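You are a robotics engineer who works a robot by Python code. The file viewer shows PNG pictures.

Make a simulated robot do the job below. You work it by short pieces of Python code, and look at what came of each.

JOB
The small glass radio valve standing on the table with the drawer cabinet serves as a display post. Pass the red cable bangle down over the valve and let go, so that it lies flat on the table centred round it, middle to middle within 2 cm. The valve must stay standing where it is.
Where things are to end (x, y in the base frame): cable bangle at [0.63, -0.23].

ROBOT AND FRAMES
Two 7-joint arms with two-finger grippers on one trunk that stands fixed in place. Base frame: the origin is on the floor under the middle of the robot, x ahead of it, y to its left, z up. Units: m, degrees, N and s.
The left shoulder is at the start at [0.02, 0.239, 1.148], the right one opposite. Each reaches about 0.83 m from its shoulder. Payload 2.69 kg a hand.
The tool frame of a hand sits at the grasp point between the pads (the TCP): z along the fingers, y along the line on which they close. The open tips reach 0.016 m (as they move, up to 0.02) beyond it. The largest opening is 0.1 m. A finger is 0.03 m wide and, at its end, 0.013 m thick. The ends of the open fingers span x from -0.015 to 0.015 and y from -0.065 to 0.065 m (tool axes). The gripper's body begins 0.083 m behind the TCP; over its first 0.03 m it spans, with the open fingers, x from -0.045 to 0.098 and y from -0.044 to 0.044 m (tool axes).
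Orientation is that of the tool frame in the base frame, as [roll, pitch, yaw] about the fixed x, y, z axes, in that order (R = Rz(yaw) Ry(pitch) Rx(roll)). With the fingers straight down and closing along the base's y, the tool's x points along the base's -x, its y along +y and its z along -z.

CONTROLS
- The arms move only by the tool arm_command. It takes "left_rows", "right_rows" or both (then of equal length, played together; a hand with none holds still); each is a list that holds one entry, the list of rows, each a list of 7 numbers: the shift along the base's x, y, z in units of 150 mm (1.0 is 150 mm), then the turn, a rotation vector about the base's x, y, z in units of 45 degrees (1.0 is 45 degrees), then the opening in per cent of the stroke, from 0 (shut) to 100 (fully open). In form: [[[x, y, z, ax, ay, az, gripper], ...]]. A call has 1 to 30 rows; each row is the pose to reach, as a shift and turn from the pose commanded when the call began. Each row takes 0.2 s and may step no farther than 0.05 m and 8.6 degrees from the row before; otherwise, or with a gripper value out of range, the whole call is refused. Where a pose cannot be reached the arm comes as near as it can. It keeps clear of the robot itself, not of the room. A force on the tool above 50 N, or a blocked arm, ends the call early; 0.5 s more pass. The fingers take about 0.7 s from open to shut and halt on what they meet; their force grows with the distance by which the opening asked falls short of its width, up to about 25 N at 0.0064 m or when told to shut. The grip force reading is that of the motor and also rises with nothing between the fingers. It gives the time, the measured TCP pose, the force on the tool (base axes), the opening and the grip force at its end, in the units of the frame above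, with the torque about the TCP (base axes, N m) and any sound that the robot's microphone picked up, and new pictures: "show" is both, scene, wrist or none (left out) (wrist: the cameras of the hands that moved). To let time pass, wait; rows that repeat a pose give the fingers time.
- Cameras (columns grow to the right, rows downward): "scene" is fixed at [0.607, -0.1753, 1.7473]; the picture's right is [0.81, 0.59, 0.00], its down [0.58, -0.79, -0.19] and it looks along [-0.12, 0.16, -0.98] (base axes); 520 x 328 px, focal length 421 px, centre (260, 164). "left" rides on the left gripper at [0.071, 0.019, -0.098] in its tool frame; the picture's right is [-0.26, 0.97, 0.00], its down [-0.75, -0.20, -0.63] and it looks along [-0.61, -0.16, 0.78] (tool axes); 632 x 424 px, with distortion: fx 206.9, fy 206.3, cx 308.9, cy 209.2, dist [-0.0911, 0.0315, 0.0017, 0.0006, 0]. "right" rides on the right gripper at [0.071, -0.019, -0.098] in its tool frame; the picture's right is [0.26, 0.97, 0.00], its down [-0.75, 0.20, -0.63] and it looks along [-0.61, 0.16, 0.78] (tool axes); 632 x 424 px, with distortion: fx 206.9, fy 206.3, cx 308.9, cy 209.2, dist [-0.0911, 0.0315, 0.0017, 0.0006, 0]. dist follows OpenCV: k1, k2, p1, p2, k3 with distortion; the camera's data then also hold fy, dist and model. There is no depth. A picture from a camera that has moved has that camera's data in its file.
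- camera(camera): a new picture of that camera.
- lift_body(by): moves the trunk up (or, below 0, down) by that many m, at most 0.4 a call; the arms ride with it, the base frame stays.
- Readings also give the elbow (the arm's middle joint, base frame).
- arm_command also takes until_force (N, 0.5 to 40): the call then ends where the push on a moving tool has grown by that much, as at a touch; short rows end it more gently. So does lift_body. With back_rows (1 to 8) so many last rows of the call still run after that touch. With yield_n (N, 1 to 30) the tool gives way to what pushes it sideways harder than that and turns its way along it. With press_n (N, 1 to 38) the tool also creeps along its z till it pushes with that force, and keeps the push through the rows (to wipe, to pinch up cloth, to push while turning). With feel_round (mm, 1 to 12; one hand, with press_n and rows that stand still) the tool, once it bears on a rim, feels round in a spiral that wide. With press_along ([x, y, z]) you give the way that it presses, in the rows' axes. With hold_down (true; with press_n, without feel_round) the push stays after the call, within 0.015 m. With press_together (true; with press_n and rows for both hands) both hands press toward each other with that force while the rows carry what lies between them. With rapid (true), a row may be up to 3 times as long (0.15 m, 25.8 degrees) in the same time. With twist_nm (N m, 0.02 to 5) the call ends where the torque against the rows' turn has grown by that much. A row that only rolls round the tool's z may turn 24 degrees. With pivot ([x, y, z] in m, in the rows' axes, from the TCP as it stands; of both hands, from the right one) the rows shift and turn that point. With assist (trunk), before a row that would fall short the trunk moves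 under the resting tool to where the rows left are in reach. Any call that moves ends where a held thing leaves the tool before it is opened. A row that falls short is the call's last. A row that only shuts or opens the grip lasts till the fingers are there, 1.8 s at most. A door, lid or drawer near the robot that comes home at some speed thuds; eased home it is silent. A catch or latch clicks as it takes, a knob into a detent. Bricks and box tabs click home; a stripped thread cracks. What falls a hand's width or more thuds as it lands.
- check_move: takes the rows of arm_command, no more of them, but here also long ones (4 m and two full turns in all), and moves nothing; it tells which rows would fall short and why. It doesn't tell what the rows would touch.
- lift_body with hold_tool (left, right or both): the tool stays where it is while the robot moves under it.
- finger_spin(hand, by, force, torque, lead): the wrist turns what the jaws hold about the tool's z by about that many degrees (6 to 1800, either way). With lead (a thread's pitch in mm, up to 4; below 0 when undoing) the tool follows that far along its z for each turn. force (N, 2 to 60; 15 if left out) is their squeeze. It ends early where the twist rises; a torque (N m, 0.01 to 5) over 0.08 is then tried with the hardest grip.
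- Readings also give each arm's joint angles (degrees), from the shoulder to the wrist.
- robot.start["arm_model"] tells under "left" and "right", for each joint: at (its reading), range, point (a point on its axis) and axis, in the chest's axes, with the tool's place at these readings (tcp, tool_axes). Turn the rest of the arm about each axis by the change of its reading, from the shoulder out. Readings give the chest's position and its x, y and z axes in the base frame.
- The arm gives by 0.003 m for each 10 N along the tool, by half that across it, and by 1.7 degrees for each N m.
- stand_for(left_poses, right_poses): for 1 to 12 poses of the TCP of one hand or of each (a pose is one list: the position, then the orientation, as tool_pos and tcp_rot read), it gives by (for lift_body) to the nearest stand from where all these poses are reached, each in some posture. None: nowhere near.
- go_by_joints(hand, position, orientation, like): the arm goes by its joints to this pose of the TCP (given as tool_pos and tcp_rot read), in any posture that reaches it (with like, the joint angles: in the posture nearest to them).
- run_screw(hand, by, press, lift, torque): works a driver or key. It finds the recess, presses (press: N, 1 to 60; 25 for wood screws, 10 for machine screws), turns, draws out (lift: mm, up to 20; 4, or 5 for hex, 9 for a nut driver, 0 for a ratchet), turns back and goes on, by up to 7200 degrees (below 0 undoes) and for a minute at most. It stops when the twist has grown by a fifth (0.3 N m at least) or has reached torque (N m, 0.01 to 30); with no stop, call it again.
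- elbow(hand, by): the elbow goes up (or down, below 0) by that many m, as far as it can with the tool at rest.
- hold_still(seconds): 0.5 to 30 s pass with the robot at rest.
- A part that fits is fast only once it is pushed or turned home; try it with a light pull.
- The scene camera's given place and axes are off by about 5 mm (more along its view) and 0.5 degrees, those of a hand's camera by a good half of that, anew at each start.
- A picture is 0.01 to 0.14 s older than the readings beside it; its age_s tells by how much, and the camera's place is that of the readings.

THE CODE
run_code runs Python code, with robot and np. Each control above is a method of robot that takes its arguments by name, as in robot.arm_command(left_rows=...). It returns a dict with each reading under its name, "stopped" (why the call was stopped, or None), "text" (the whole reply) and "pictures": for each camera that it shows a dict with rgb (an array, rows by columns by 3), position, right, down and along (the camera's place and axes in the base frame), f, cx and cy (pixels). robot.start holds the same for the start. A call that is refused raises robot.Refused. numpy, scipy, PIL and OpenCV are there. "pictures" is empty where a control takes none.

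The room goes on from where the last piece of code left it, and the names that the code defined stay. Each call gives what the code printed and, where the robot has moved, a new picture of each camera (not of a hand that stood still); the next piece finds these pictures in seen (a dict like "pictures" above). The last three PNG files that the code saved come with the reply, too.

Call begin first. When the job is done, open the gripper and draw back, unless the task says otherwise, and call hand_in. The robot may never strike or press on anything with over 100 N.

Request:
begin()

```text
The code runs in /workdir/runs/start0.
t: 0.0
left_tool_pos: [0.4245, 0.073, 1.0161]
left_tcp_rot: [179.9, -0.1, 180.0]
left_contact_force: [-0.4, 0.4, 0.8]
left_wrist_torque: [0.02, -0.01, 0.01]
left_finger_gap: 0.0998
left_grip_force: 0.0
left_joint angles: [149.0, -3.0, 27.7, 104.9, -16.6, -46.4, 37.0]
left_elbow: [0.2091, 0.2086, 1.4129]
right_tool_pos: [0.4388, -0.3649, 1.0488]
right_tcp_rot: [179.9, -0.2, -180.0]
right_contact_force: [-0.2, 0.3, 0.6]
right_wrist_torque: [0.0, 0.01, -0.01]
right_finger_gap: 0.1001
right_grip_force: 0.0
right_joint angles: [156.5, 12.4, -11.9, 103.2, -7.8, -50.5, -11.0]
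right_elbow: [0.1722, -0.3141, 1.4212]
trunk travel left (down, up): [-0.375, 0.315]
chest position: [0.0202, 0.0009, 1.1487]
chest axes: [[0.9999, -0.0004, -0.0173], [0.0004, 1.0, 0.0], [0.0173, -0.0001, 0.9999]]
at 0 s; pictures: scene, right, left
```

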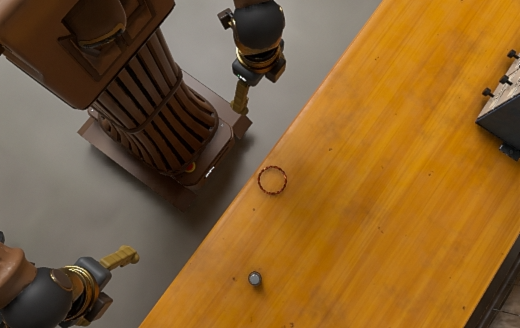

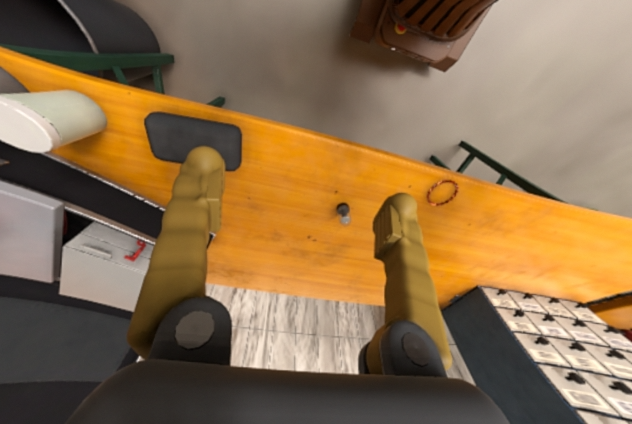

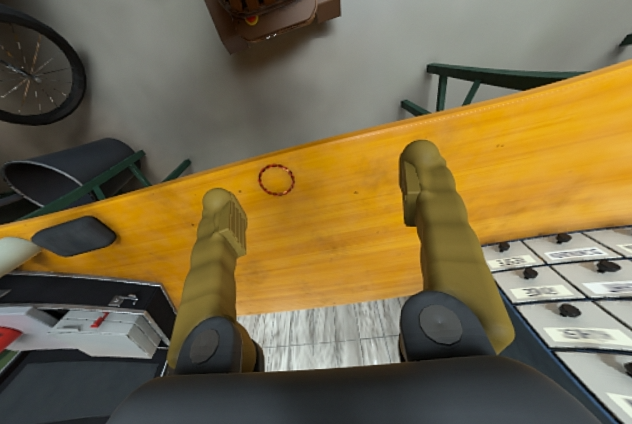

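```python
import cv2, json
from PIL import Image
S=robot.start
print(S.keys())
for k,p in S['pictures'].items():
    print(k,{a:b for a,b in p.items() if a!='rgb'})
def ray(p,u,v):
    if 'dist' in p and p['dist'] is not None:
        K=np.array([[p['f'],0,p['cx']],[0,p.get('fy',p['f']),p['cy']],[0,0,1]],float)
        xy=cv2.undistortPointsIter(np.array([[[u,v]]],float),K,np.array(p['dist'],float),None,None,(3,100,1e-9))[0,0]
    else:
        xy=np.array([(u-p['cx'])/p['f'],(v-p['cy'])/p['f']])
    d=xy[0]*np.array(p['right'])+xy[1]*np.array(p['down'])+np.array(p['along'])
    return np.array(p['position'],float),d/np.linalg.norm(d)
def proj(p,X):
    X=np.atleast_2d(np.array(X,float))-np.array(p['position'])
    c=np.stack([X@np.array(p['right']),X@np.array(p['down']),X@np.array(p['along'])],1)
    K=np.array([[p['f'],0,p['cx']],[0,p.get('fy',p['f']),p['cy']],[0,0,1]],float)
    d=np.array(p['dist'],float) if p.get('dist') is not None else np.zeros(5)
    return cv2.projectPoints(c,np.zeros(3),np.zeros(3),K,d)[0][:,0]
def tri(rs):
    A=np.zeros((3,3));b=np.zeros(3)
    for o,d in rs:
        M=np.eye(3)-np.outer(d,d);A+=M;b+=M@o
    X=np.linalg.solve(A,b)
    return X,[float(np.linalg.norm(np.cross(X-o,d))) for o,d in rs]
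def atz(p,u,v,z):
    o,d=ray(p,u,v);return o+d*(z-o[2])/d[2]
def crop(p,u,v,w,h,s,name):
    im=Image.fromarray(np.array(p['rgb']).astype(np.uint8)).crop((u-w//2,v-h//2,u+w//2,v+h//2)).resize((w*s,h*s),Image.BICUBIC);im.save(name);return im
P0=S['pictures']
print(tri([ray(P0['scene'],272,180),ray(P0['left'],277,180),ray(P0['right'],443,192)]))
print(tri([ray(P0['scene'],256,281),ray(P0['right'],343,208)]))
crop(P0['scene'],264,230,120,160,6,'a.png')
crop(P0['right'],390,205,160,100,6,'b.png')
crop(P0['left'],277,180,100,80,8,'c.png')
```

```text
dict_keys(['stopped', 'text', 't', 'left_tool_pos', 'left_tcp_rot', 'left_contact_force', 'left_wrist_torque', 'left_finger_gap', 'left_grip_force', 'left_joint angles', 'left_elbow', 'right_tool_pos', 'right_tcp_rot', 'right_contact_force', 'right_wrist_torque', 'right_finger_gap', 'right_grip_force', 'right_joint angles', 'right_elbow', 'trunk travel left (down, up)', 'chest position', 'chest axes', 'pictures', 'arm_model'])
scene {'position': array([ 0.607 , -0.1753,  1.7473]), 'right': array([0.8058, 0.5922, 0.    ]), 'down': array([ 0.5809, -0.7904, -0.1945]), 'along': array([-0.1152,  0.1567, -0.9809]), 'f': 420.9, 'cx': 260.0, 'cy': 164.0, 'age_s': 0.127}
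right {'position': array([ 0.3676, -0.3838,  1.1472]), 'right': array([-0.257 ,  0.9664,  0.002 ]), 'down': array([0.7514, 0.1985, 0.6293]), 'along': array([ 0.6078,  0.1632, -0.7771]), 'f': 206.9, 'cx': 308.9, 'cy': 209.2, 'fy': 206.3, 'dist': array([-0.0911,  0.0315,  0.0017,  0.0006,  0.    ]), 'model': 'radial', 'age_s': 0.118}
left {'position': array([0.3537, 0.092 , 1.1143]), 'right': array([0.2576, 0.9663, 0.0017]), 'down': array([ 0.7516, -0.2015,  0.6281]), 'along': array([ 0.6073, -0.1604, -0.7782]), 'f': 206.9, 'cx': 308.9, 'cy': 209.2, 'fy': 206.3, 'dist': array([-0.0911,  0.0315,  0.0017,  0.0006,  0.    ]), 'model': 'radial', 'age_s': 0.113}
(array([ 0.53709543, -0.02541422,  0.76755945]), [0.007517082175716268, 0.004876107403389758, 0.003700915696850098])
(array([ 0.63976845, -0.23479134,  0.7738973 ]), [0.006169618028340683, 0.006169618028340716])
at 0 s; pictures: a.png, b.png, c.png
```

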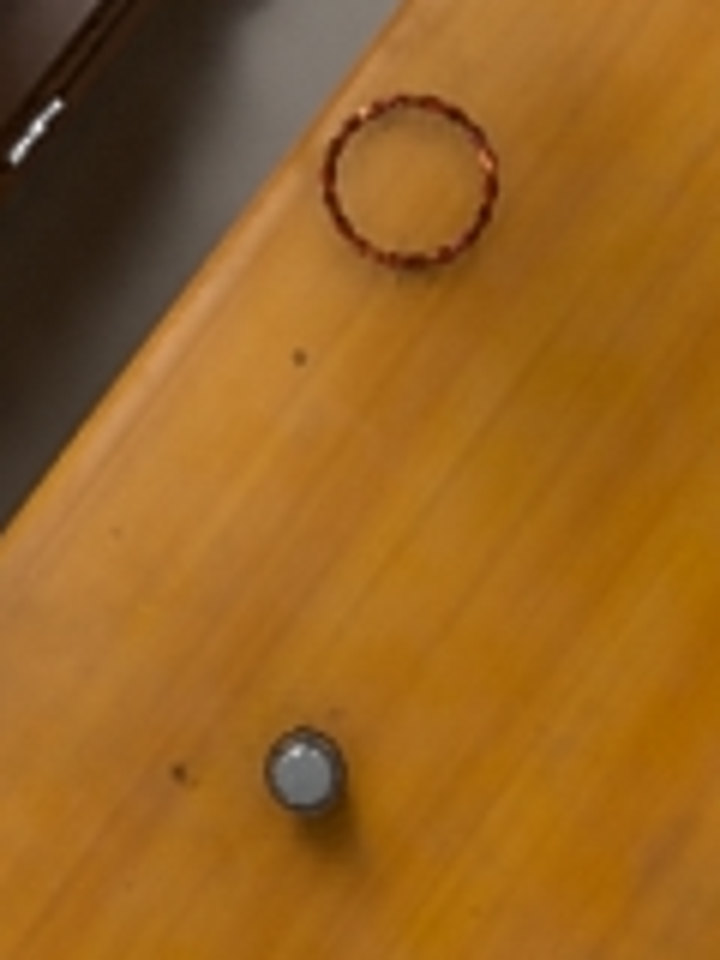

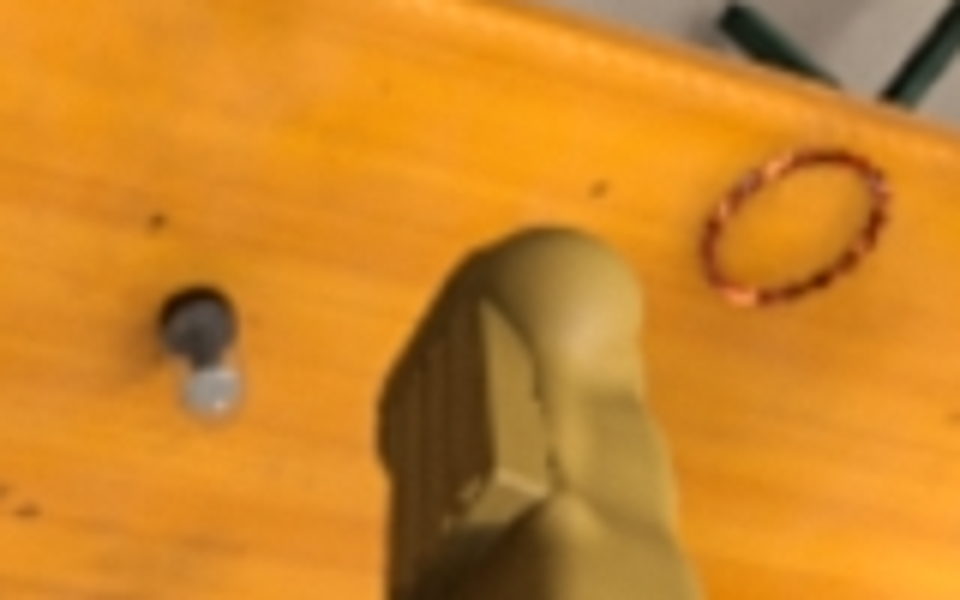

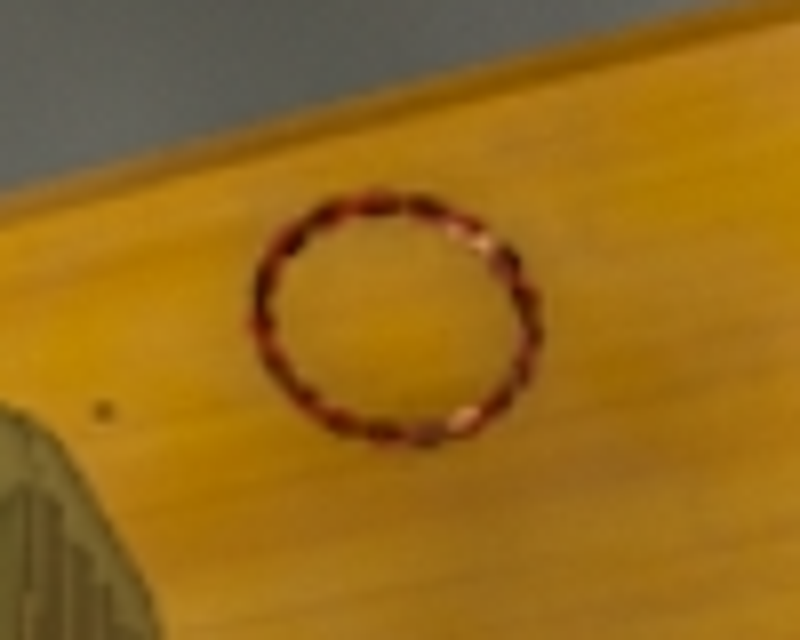

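```python
from scipy.spatial.transform import Rotation as Rot
last=dict(S)
def R_of(rpy): return Rot.from_euler('xyz',rpy,degrees=True)
DOWN=R_of([180,0,180])
cmd={h:{'p':np.array(S[h+'_tool_pos'],float),'R':R_of(S[h+'_tcp_rot']),'g':100.} for h in('left','right')}
def rows_to(h,p,R=None,g=None,step=0.03,astep=6,hold=0,n=None):
    c=cmd[h];p=np.array(p,float)
    R=c['R'] if R is None else R
    g=c['g'] if g is None else g
    d=p-c['p'];rv=np.degrees((R*c['R'].inv()).as_rotvec())
    if n is None: n=int(max(1,np.ceil(np.linalg.norm(d)/step),np.ceil(np.linalg.norm(rv)/astep)))
    rows=[[*(d*(i/n)/0.15),*(rv*(i/n)/45),g] for i in range(1,n+1)]
    rows+= [rows[-1]]*hold
    return [[[float(x) for x in r] for r in rows]],p,R,g
def rep(r,h):
    print('stopped',r['stopped'],'| pos',r[h+'_tool_pos'],'rot',r[h+'_tcp_rot'],'F',r[h+'_contact_force'],'gap',r[h+'_finger_gap'],'grip',r[h+'_grip_force'])
def mv(h,p,R=None,g=None,step=0.03,astep=6,hold=0,n=None,show='none',**kw):
    global last
    rows,p,R,g=rows_to(h,p,R,g,step,astep,hold,n)
    r=robot.arm_command(**{h+'_rows':rows},show=show,**kw)
    last=r
    cmd[h]={'p':p,'R':R,'g':g}
    if r['stopped']:
        cmd[h]['p']=np.array(r[h+'_tool_pos'],float); print(r['text'])
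    rep(r,h);return r
print(atz(P0['scene'],476,122,0.76),atz(P0['scene'],476,122,0.95))
print(robot.stand_for(right_poses=[[0.537,-0.025,0.775,180,0,180],[0.635,-0.232,0.775,180,0,180],[0.635,-0.232,0.90,180,0,180],[0.537,-0.025,0.90,180,0,180]])['text'])
mv('left',[0.40,0.25,1.05])
r=mv('right',[0.56,-0.25,0.95],DOWN,show='both')
V1=r['pictures']
print(r['text'])
```

```text
[0.85381126 0.3786605  0.76      ] [0.8063139  0.27205411 0.95      ]
by: None
stopped None | pos [0.3974, 0.2503, 1.0498] rot [179.9, -0.1, 180.0] F [-0.4, -1.4, 0.0] gap 0.0998 grip 0.1
stopped None | pos [0.5568, -0.2504, 0.9514] rot [179.9, -0.2, -180.0] F [0.2, 0.2, 0.7] gap 0.1001 grip 0.0
t: 5.4
left_tool_pos: [0.397, 0.2502, 1.0502]
left_tcp_rot: [179.9, -0.1, 180.0]
left_contact_force: [0.6, 0.1, -0.7]
left_wrist_torque: [-0.02, 0.02, -0.01]
left_finger_gap: 0.0998
left_grip_force: 0.1
left_joint angles: [161.7, 17.5, 10.5, 117.1, -26.7, -49.3, 22.7]
left_elbow: [0.1431, 0.3337, 1.4313]
right_tool_pos: [0.5568, -0.2504, 0.9514]
right_tcp_rot: [179.9, -0.2, -180.0]
right_contact_force: [0.2, 0.2, 0.7]
right_wrist_torque: [0.02, -0.02, 0.01]
right_finger_gap: 0.1001
right_grip_force: 0.0
right_joint angles: [129.5, 1.6, -0.1, 78.6, -1.0, -50.1, -0.6]
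right_elbow: [0.2896, -0.2471, 1.3297]
right joints allow a turn about the tool's z of: [140.0, -200.0]
trunk travel left (down, up): [-0.375, 0.315]
chest position: [0.0202, 0.001, 1.1485]
chest axes: [[0.9999, 0.0001, -0.0173], [-0.0001, 1.0, 0.0], [0.0173, 0.0, 0.9999]]
at 5 s; pictures: scene, right, left
```

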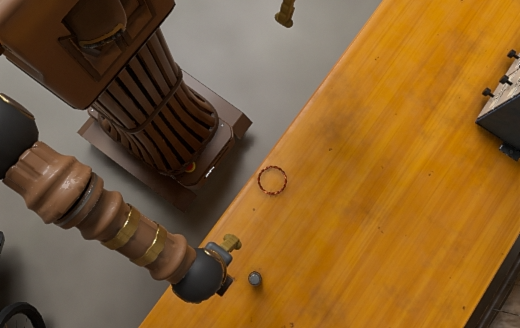

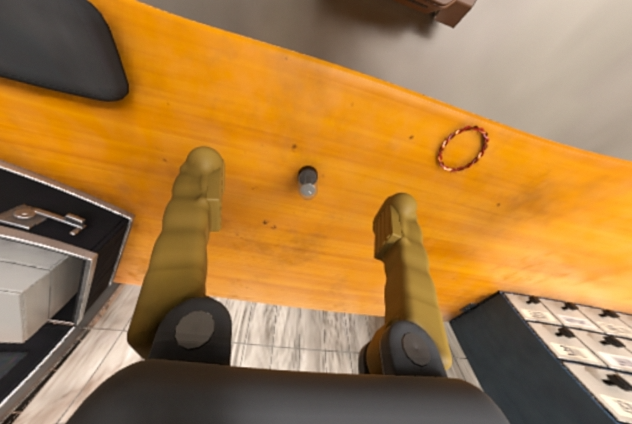

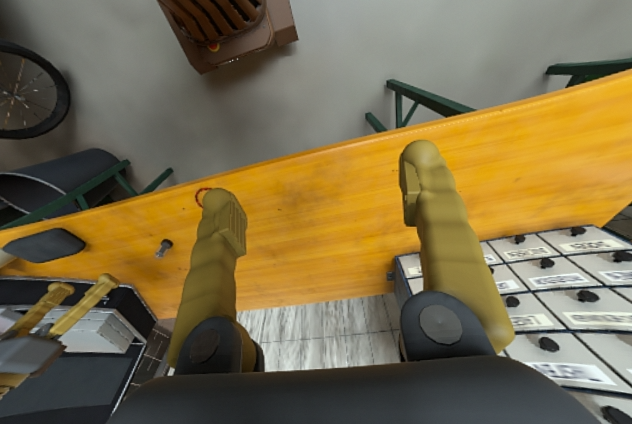

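```python
for p in ([0.537,-0.025,0.775],[0.635,-0.232,0.775],[0.635,-0.232,0.90],[0.537,-0.025,0.90]):
    print(p, robot.stand_for(right_poses=[p+[180,0,180]])['text'])
    rows,_,_,_=rows_to('right',p,n=1)
    print(robot.check_move(right_rows=rows)['text'])
crop(V1['right'],308,182,80,60,10,'a.png')
crop(V1['right'],463,148,80,60,10,'b.png')
crop(V1['left'],164,248,80,60,10,'c.png')
```

```text
[0.537, -0.025, 0.775] by: -0.1
every row is in reach
[0.635, -0.232, 0.775] by: None
right hand would fall short: row 1 (row 1: the arm is stretched; short by 0.013 m and 0.0 degrees; the last pose is in reach with the trunk moved by -0.05 m; with assist the robot looks for a place from which the rows are in reach)
[0.635, -0.232, 0.9] by: None
every row is in reach
[0.537, -0.025, 0.9] by: 0.0
every row is in reach
Traceback (most recent call last):
  File "code3", line 8, in <module>
    crop(V1['left'],164,248,80,60,10,'c.png')
         ~~^^^^^^^^
KeyError: 'left'
at 5 s; pictures: scene, a.png, b.png
```

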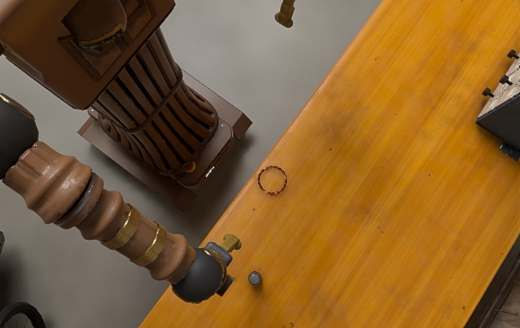

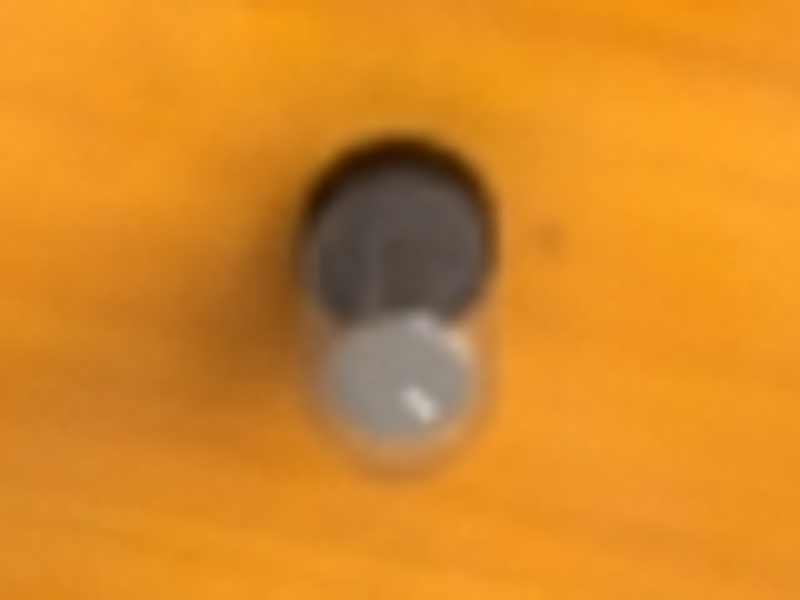

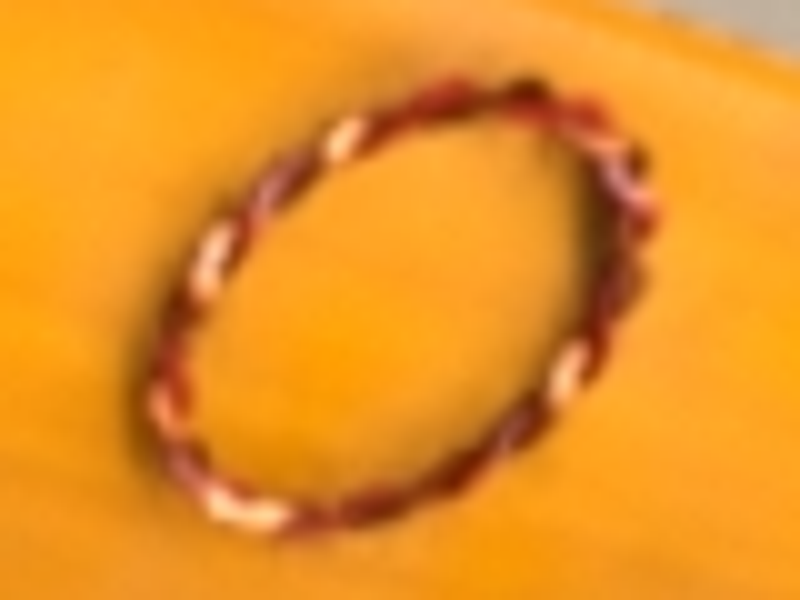

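```python
r=robot.lift_body(by=-0.12,hold_tool='right');print(r['text'])
def sync(r):
    for h in('left','right'):
        cmd[h]['p']=np.array(r[h+'_tool_pos'],float)
sync(r)
for p in ([0.537,-0.025,0.775],[0.64,-0.232,0.775],[0.64,-0.232,0.90],[0.537,-0.025,0.90]):
    rows,_,_,_=rows_to('right',p,n=1)
    print(p,robot.check_move(right_rows=rows)['text'])
```

```text
t: 7.8
left_tool_pos: [0.3975, 0.2493, 0.9305]
left_tcp_rot: [179.9, -0.1, 180.0]
left_contact_force: [-0.1, 0.0, 0.2]
left_wrist_torque: [-0.01, 0.02, 0.0]
left_finger_gap: 0.0998
left_grip_force: 0.0
left_joint angles: [161.4, 17.6, 10.6, 116.7, -26.7, -49.5, 22.7]
left_elbow: [0.1459, 0.3312, 1.3131]
right_tool_pos: [0.5561, -0.2515, 0.9516]
right_tcp_rot: [179.9, -0.2, -180.0]
right_contact_force: [-0.8, 0.0, 0.0]
right_wrist_torque: [-0.03, -0.02, -0.03]
right_finger_gap: 0.1001
right_grip_force: 0.1
right_joint angles: [139.8, 1.3, -0.5, 72.6, -0.6, -66.2, -0.9]
right_elbow: [0.2513, -0.2471, 1.2562]
trunk travel left (down, up): [-0.255, 0.435]
chest position: [0.0177, 0.0007, 1.0288]
chest axes: [[0.9999, 0.0001, -0.0173], [-0.0001, 1.0, 0.0], [0.0173, 0.0, 0.9999]]
[0.537, -0.025, 0.775] every row is in reach
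[0.64, -0.232, 0.775] every row is in reach
[0.64, -0.232, 0.9] every row is in reach
[0.537, -0.025, 0.9] every row is in reach
at 8 s; pictures: scene, left
```

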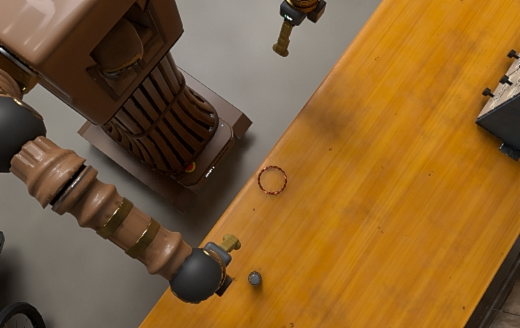

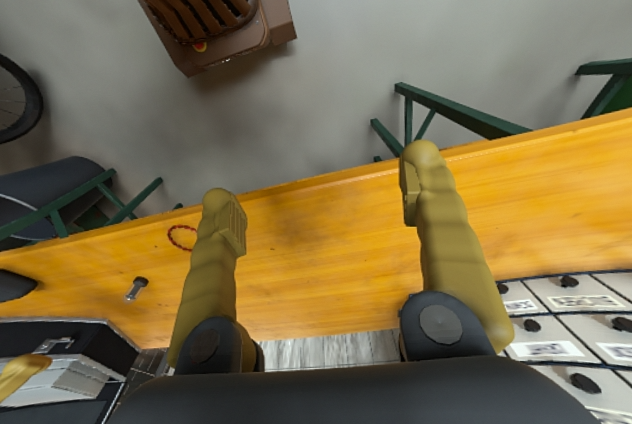

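```python
Vs=[V1['right']]
for p in ([0.52,-0.24,0.86],[0.52,-0.13,0.86],[0.53,-0.025,0.86]):
    r=mv('right',p,DOWN,hold=1,show='wrist');Vs.append(r['pictures']['right'])
for i,v in enumerate(Vs[1:]): Image.fromarray(v['rgb']).resize((1264,848),Image.BICUBIC).save(f'v{i}.png')
```

```text
stopped None | pos [0.5197, -0.2386, 0.86] rot [179.9, -0.2, 179.9] F [-0.2, 0.4, 0.1] gap 0.1001 grip 0.0
stopped None | pos [0.5197, -0.1274, 0.8576] rot [-180.0, 0.1, 179.8] F [-0.1, -0.6, 0.3] gap 0.1001 grip 0.0
stopped None | pos [0.5303, -0.0249, 0.8612] rot [-179.9, 0.1, 179.8] F [0.7, 0.2, -0.3] gap 0.1001 grip 0.1
at 12 s; pictures: scene, right, v0.png, v1.png, v2.png
```

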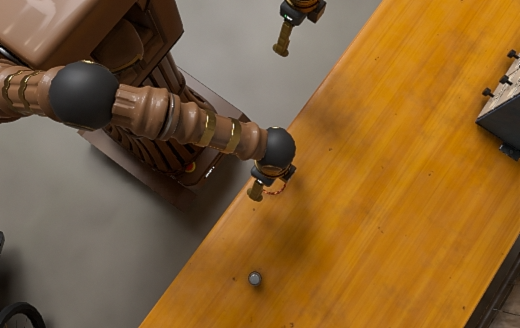

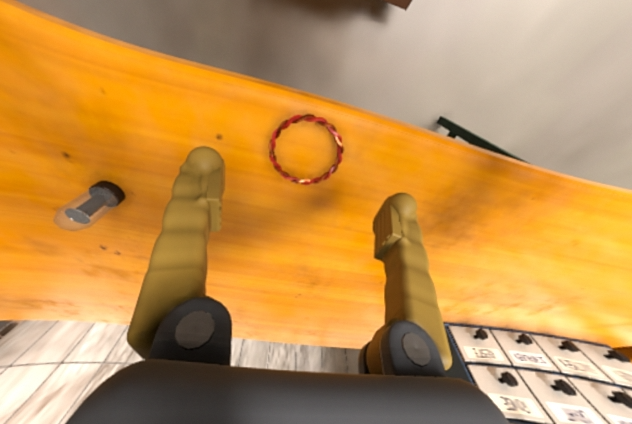

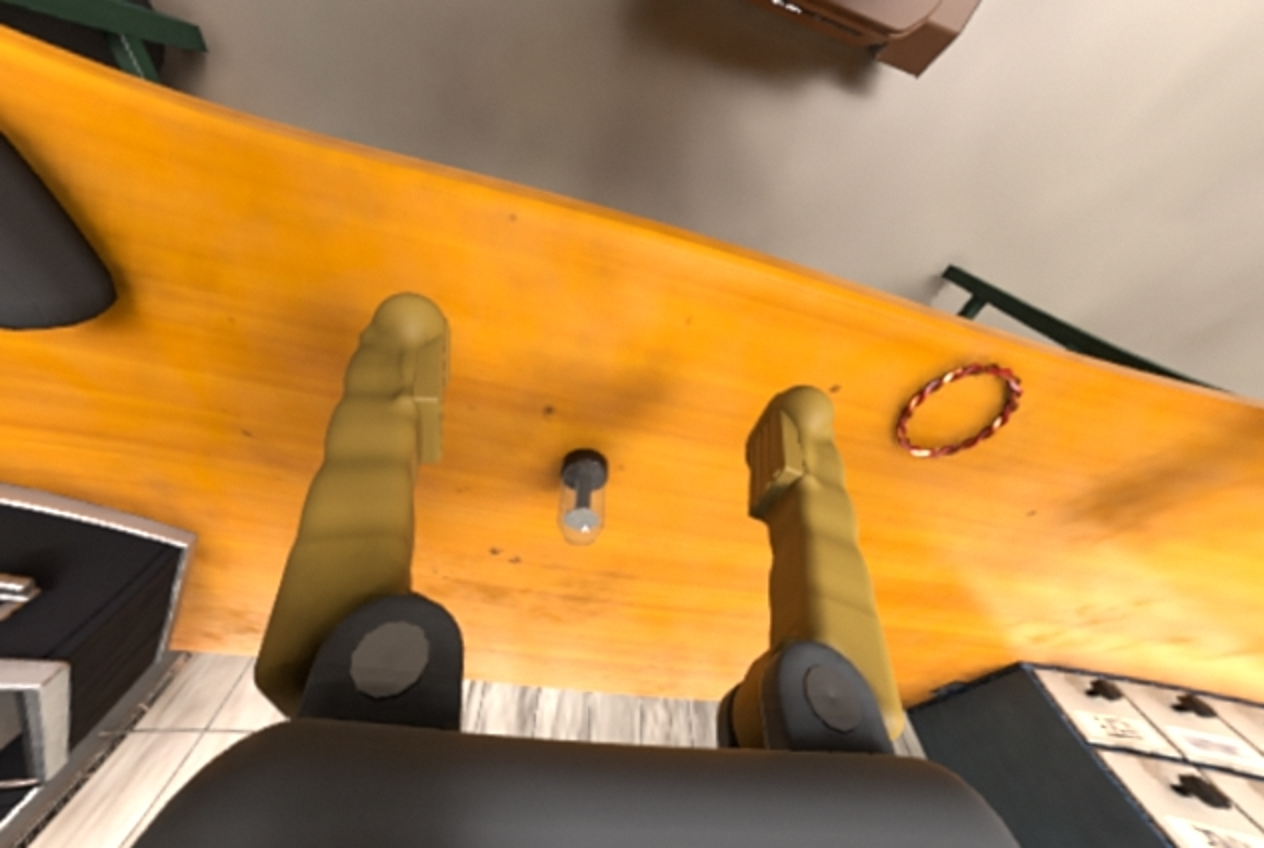

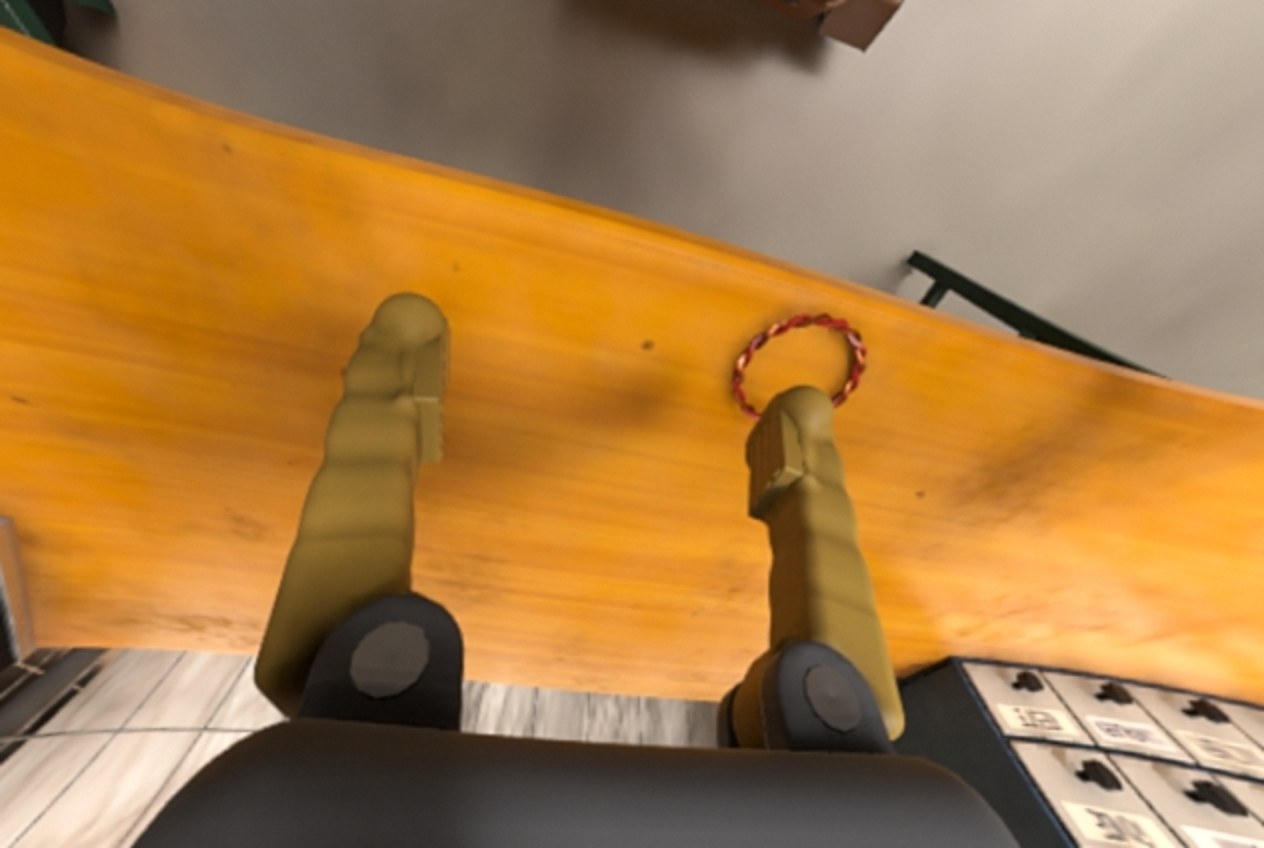

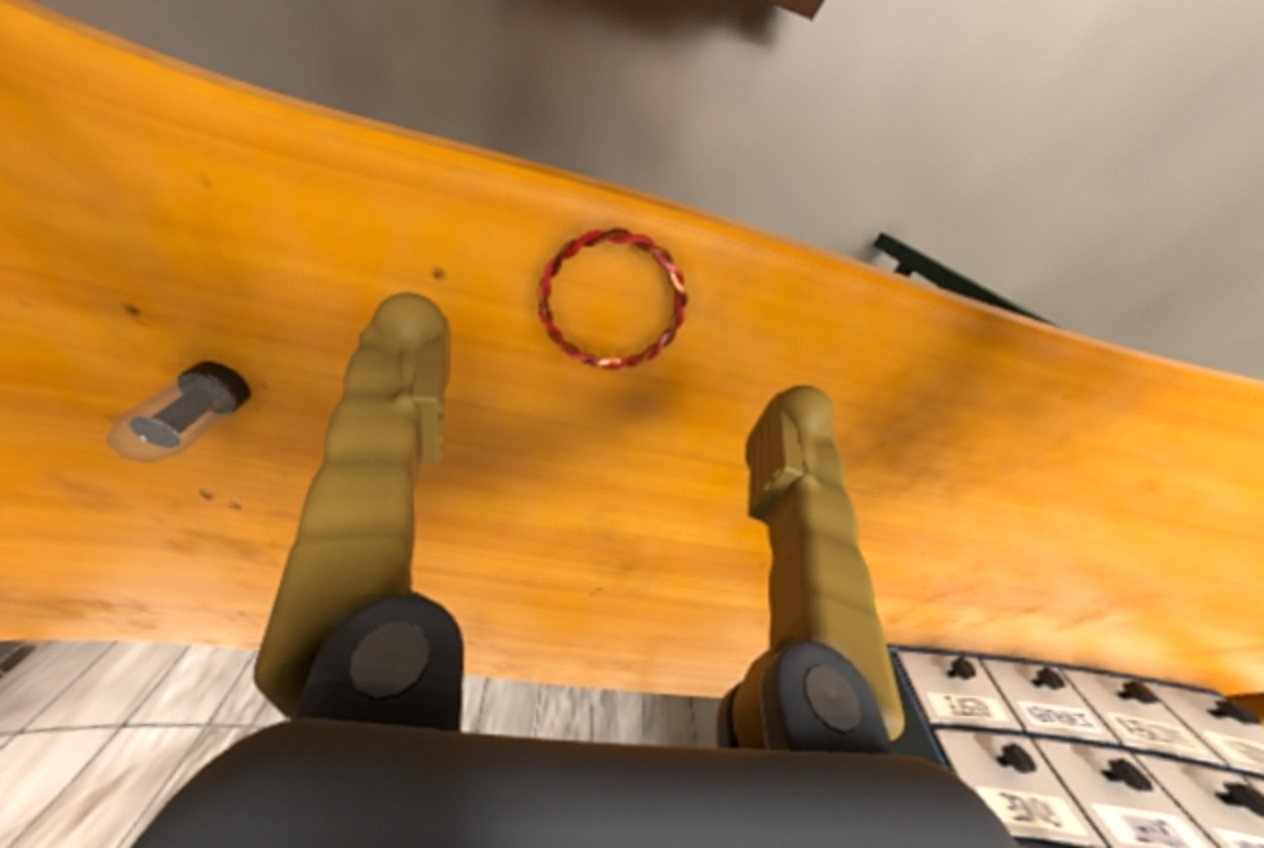

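```python
from scipy.optimize import least_squares
h=lambda u,v:((u+.5)/2-.5,(v+.5)/2-.5)
print('markA',tri([ray(Vs[1],*h(835,388)),ray(Vs[2],*h(647,345)),ray(Vs[3],*h(437,273))]))
print('markB',tri([ray(Vs[1],*h(548,410)),ray(Vs[3],*h(132,310))]))
print('markC',tri([ray(Vs[1],*h(495,551)),ray(Vs[3],*h(206,494))]))
print('disc',tri([ray(Vs[1],*h(581,519)),ray(Vs[3],*h(155,431)),ray(Vs[0],308,190)]))
def ringpix(p,box):
    im=p['rgb'].astype(float);x0,y0,x1,y1=box
    s=im[y0:y1,x0:x1]
    m=(s[...,1]<0.5*s[...,0])&(s[...,1]<95)
    v,u=np.nonzero(m);return np.stack([u+x0,v+y0],1)
obs=[(Vs[0],(430,118,495,178)),(Vs[1],(442,178,516,232)),(Vs[2],(360,152,438,192)),(Vs[3],(264,110,350,190))]
RR=[]
for p,b in obs:
    px=ringpix(p,b);rs=[ray(p,*q) for q in px];RR.append((rs[0][0],np.array([d for o,d in rs])));print(len(px))
def res(x):
    out=[]
    for o,D in RR:
        X=o+D*((x[2]-o[2])/D[:,2])[:,None];out.append(np.hypot(X[:,0]-x[0],X[:,1]-x[1])-x[3])
    return np.concatenate(out)
f=least_squares(res,[0.537,-0.025,0.765,0.032],loss='soft_l1',f_scale=0.003);print(f.x,np.std(f.fun))
o,D=RR[3];X=o+D*((f.x[2]-o[2])/D[:,2])[:,None];print(np.percentile(np.hypot(X[:,0]-f.x[0],X[:,1]-f.x[1]),[2,10,50,90,98]))
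crop(Vs[3],90,205,90,70,10,'a.png');crop(Vs[1],292,248,70,70,10,'b.png');crop(Vs[3],306,150,100,90,8,'c.png')
```

```text
markA (array([ 0.54372492, -0.10662445,  0.7725834 ]), [0.0013460064085908374, 0.0012054047043311537, 0.00031963239370124254])
markB (array([ 0.59980969, -0.25883219,  0.77222893]), [0.0005673170080451532, 0.0005673170080451394])
markC (array([ 0.75305706, -0.27879787,  0.77205205]), [0.0004310325091513025, 0.0004310325091512419])
disc (array([ 0.63703304, -0.2291466 ,  0.8157608 ]), [0.0006362627060623355, 0.00034449083310307457, 0.0003284588360078767])
309
480
410
1016
[ 0.53867081 -0.02485545  0.77446377  0.03196282] 0.0018677376277699434
[0.02912095 0.02986978 0.03225446 0.0342897  0.03505645]
at 12 s; pictures: a.png, b.png, c.png
```

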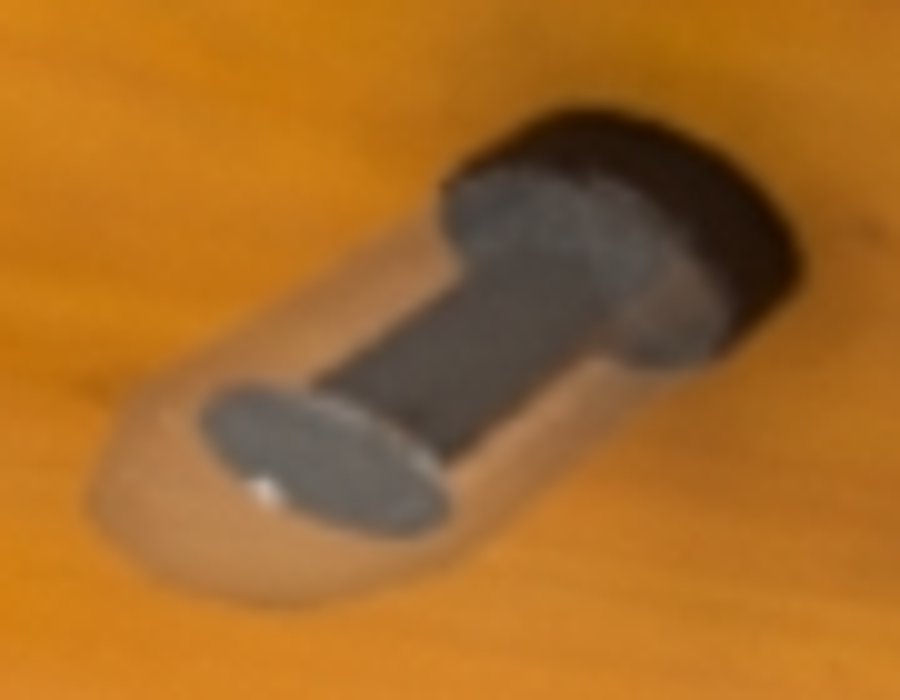

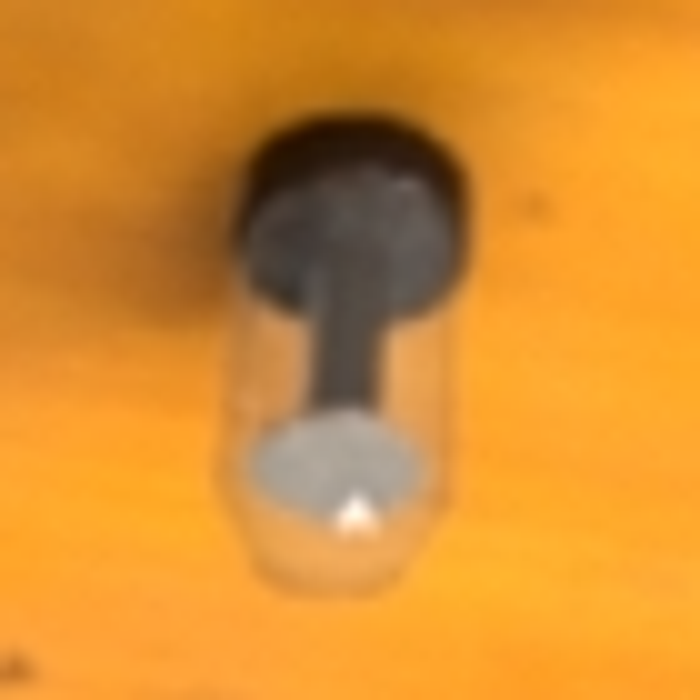

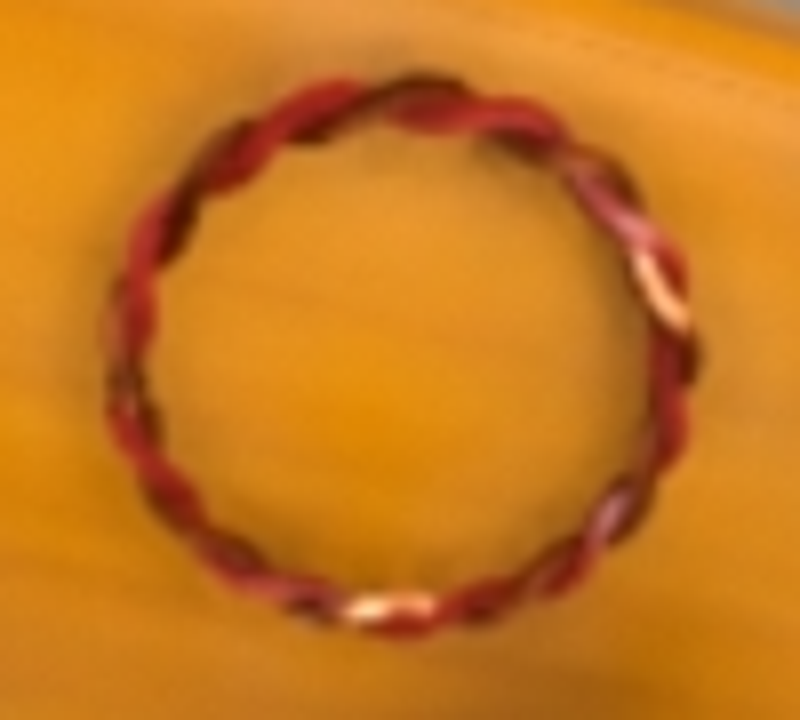

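```python
r=mv('right',[0.5385,-0.025,0.81],DOWN,g=86,step=0.015,hold=2,show='wrist');V4=r['pictures']['right']
px=ringpix(V4,(240,120,380,240));rs=[ray(V4,*q) for q in px];RR.append((rs[0][0],np.array([d for o,d in rs])))
f=least_squares(res,[0.537,-0.025,0.765,0.032],loss='soft_l1',f_scale=0.003);print(f.x,np.std(f.fun))
crop(V4,306,200,260,200,4,'a.png')
```

```text
stopped None | pos [0.5389, -0.0246, 0.8097] rot [-179.9, 0.1, 179.8] F [-0.9, 0.3, 0.7] gap 0.086 grip 0.0
[ 0.53849229 -0.02528406  0.77497863  0.03195267] 0.0018316204803618056
at 13 s; pictures: scene, right, a.png
```

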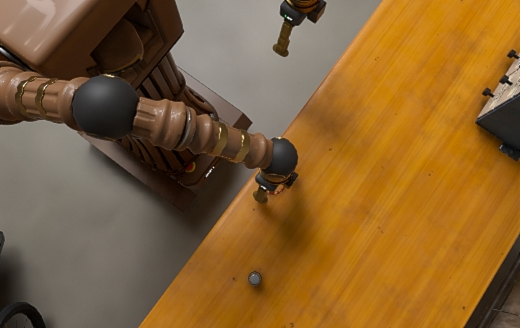

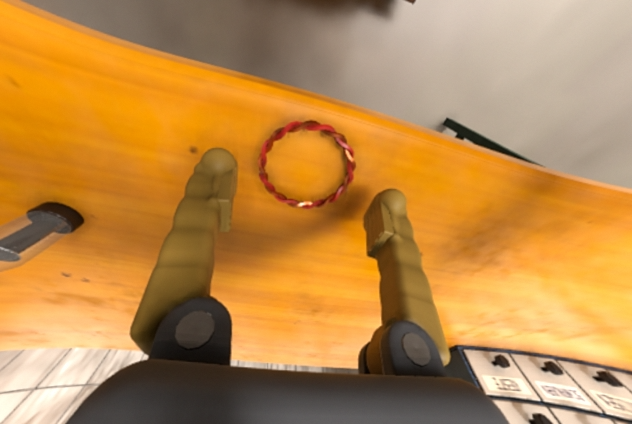

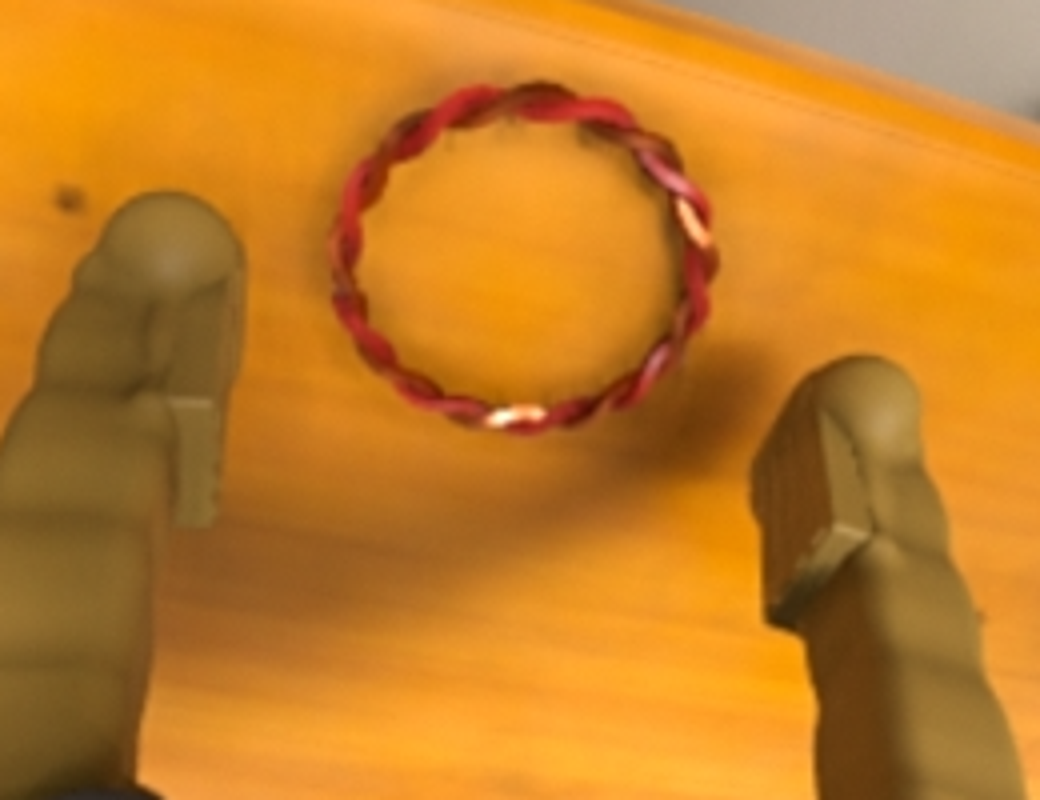

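```python
r=mv('right',[0.5382,-0.0255,0.797],step=0.007,hold=1)
r=mv('right',[0.5382,-0.0255,0.783],step=0.0015,until_force=3,show='wrist')
print(r['text'])
crop(r['pictures']['right'],306,200,260,200,4,'a.png')
```

```text
stopped None | pos [0.5387, -0.0248, 0.7967] rot [-179.9, 0.1, 179.7] F [-1.0, -0.1, -0.2] gap 0.086 grip 0.2
t: 16.6
left_tool_pos: [0.3975, 0.2501, 0.9285]
left_tcp_rot: [179.9, -0.1, 180.0]
left_contact_force: [-0.2, 0.2, 0.5]
left_wrist_torque: [0.02, 0.01, 0.0]
left_finger_gap: 0.0998
left_grip_force: 0.1
left_joint angles: [161.2, 17.5, 10.5, 116.8, -26.8, -49.2, 22.7]
left_elbow: [0.1476, 0.3296, 1.3132]
right_tool_pos: [0.5384, -0.025, 0.788]
right_tcp_rot: [-179.9, 0.1, 179.8]
right_contact_force: [0.3, 0.0, 0.4]
right_wrist_torque: [-0.02, 0.0, -0.01]
right_finger_gap: 0.086
right_grip_force: 0.1
right_joint angles: [120.6, -14.6, 20.1, 68.7, -13.4, -51.1, 31.1]
right_elbow: [0.2994, -0.1484, 1.1629]
right joints allow a turn about the tool's z of: [20.0, -220.0]
trunk travel left (down, up): [-0.256, 0.434]
chest position: [0.0173, -0.0005, 1.0291]
chest axes: [[0.9999, 0.0, -0.0172], [0.0, 1.0, -0.0001], [0.0172, 0.0001, 0.9999]]
stopped in row 9 (right hand): the force on the tool changed by as much as was asked; the commanded pose now lies on the row's line, as far along as the tool got
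stopped stopped in row 9 (right hand): the force on the tool changed by as much as was asked; the commanded pose now lies on the row's line, as far along as the tool got | pos [0.5384, -0.025, 0.788] rot [-179.9, 0.1, 179.8] F [0.3, 0.0, 0.4] gap 0.086 grip 0.1
t: 16.6
left_tool_pos: [0.3975, 0.2501, 0.9285]
left_tcp_rot: [179.9, -0.1, 180.0]
left_contact_force: [-0.2, 0.2, 0.5]
left_wrist_torque: [0.02, 0.01, 0.0]
left_finger_gap: 0.0998
left_grip_force: 0.1
left_joint angles: [161.2, 17.5, 10.5, 116.8, -26.8, -49.2, 22.7]
left_elbow: [0.1476, 0.3296, 1.3132]
right_tool_pos: [0.5384, -0.025, 0.788]
right_tcp_rot: [-179.9, 0.1, 179.8]
right_contact_force: [0.3, 0.0, 0.4]
right_wrist_torque: [-0.02, 0.0, -0.01]
right_finger_gap: 0.086
right_grip_force: 0.1
right_joint angles: [120.6, -14.6, 20.1, 68.7, -13.4, -51.1, 31.1]
right_elbow: [0.2994, -0.1484, 1.1629]
right joints allow a turn about the tool's z of: [20.0, -220.0]
trunk travel left (down, up): [-0.256, 0.434]
chest position: [0.0173, -0.0005, 1.0291]
chest axes: [[0.9999, 0.0, -0.0172], [0.0, 1.0, -0.0001], [0.0172, 0.0001, 0.9999]]
stopped in row 9 (right hand): the force on the tool changed by as much as was asked; the commanded pose now lies on the row's line, as far along as the tool got
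at 17 s; pictures: scene, right, a.png
```

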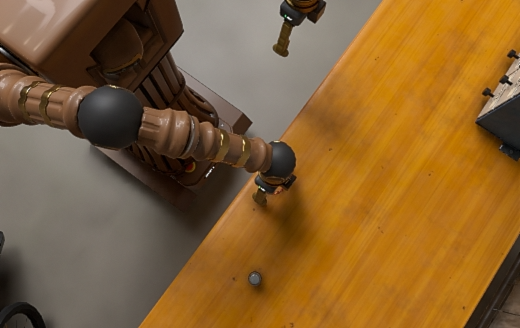

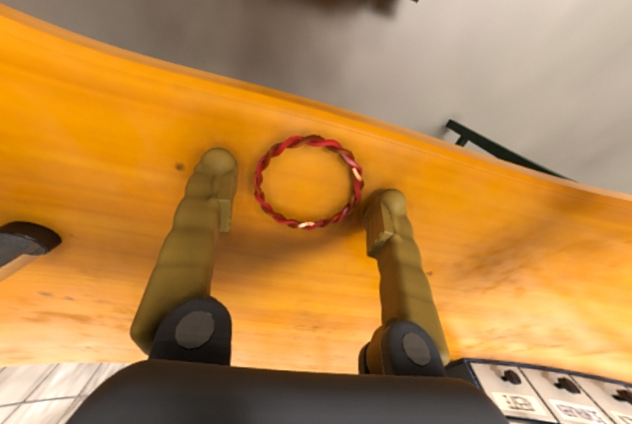

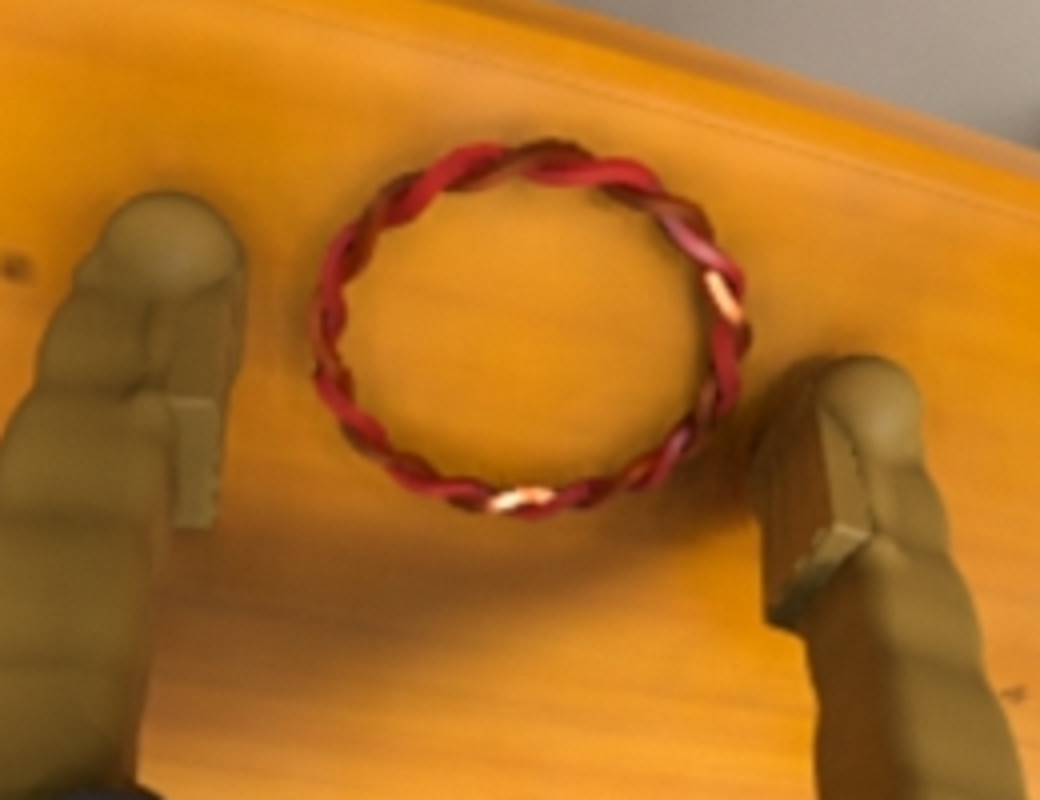

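```python
p=cmd['right']['p'].copy();p[2]+=0.001
r=mv('right',p,g=78,hold=2)
r=mv('right',p,g=73,hold=2)
r=mv('right',p,g=66,hold=3,show='wrist')
crop(r['pictures']['right'],306,200,260,200,4,'a.png')
```

```text
stopped None | pos [0.5389, -0.0257, 0.7896] rot [180.0, -0.1, 179.9] F [0.4, -0.1, 0.4] gap 0.0776 grip 0.0
stopped None | pos [0.5389, -0.0255, 0.7898] rot [180.0, -0.2, 179.9] F [0.4, 1.3, 0.9] gap 0.0727 grip 0.4
stopped None | pos [0.5387, -0.0242, 0.7928] rot [179.6, 0.0, 179.9] F [-1.4, 0.0, 7.3] gap 0.0655 grip 0.1
at 20 s; pictures: scene, right, a.png
```

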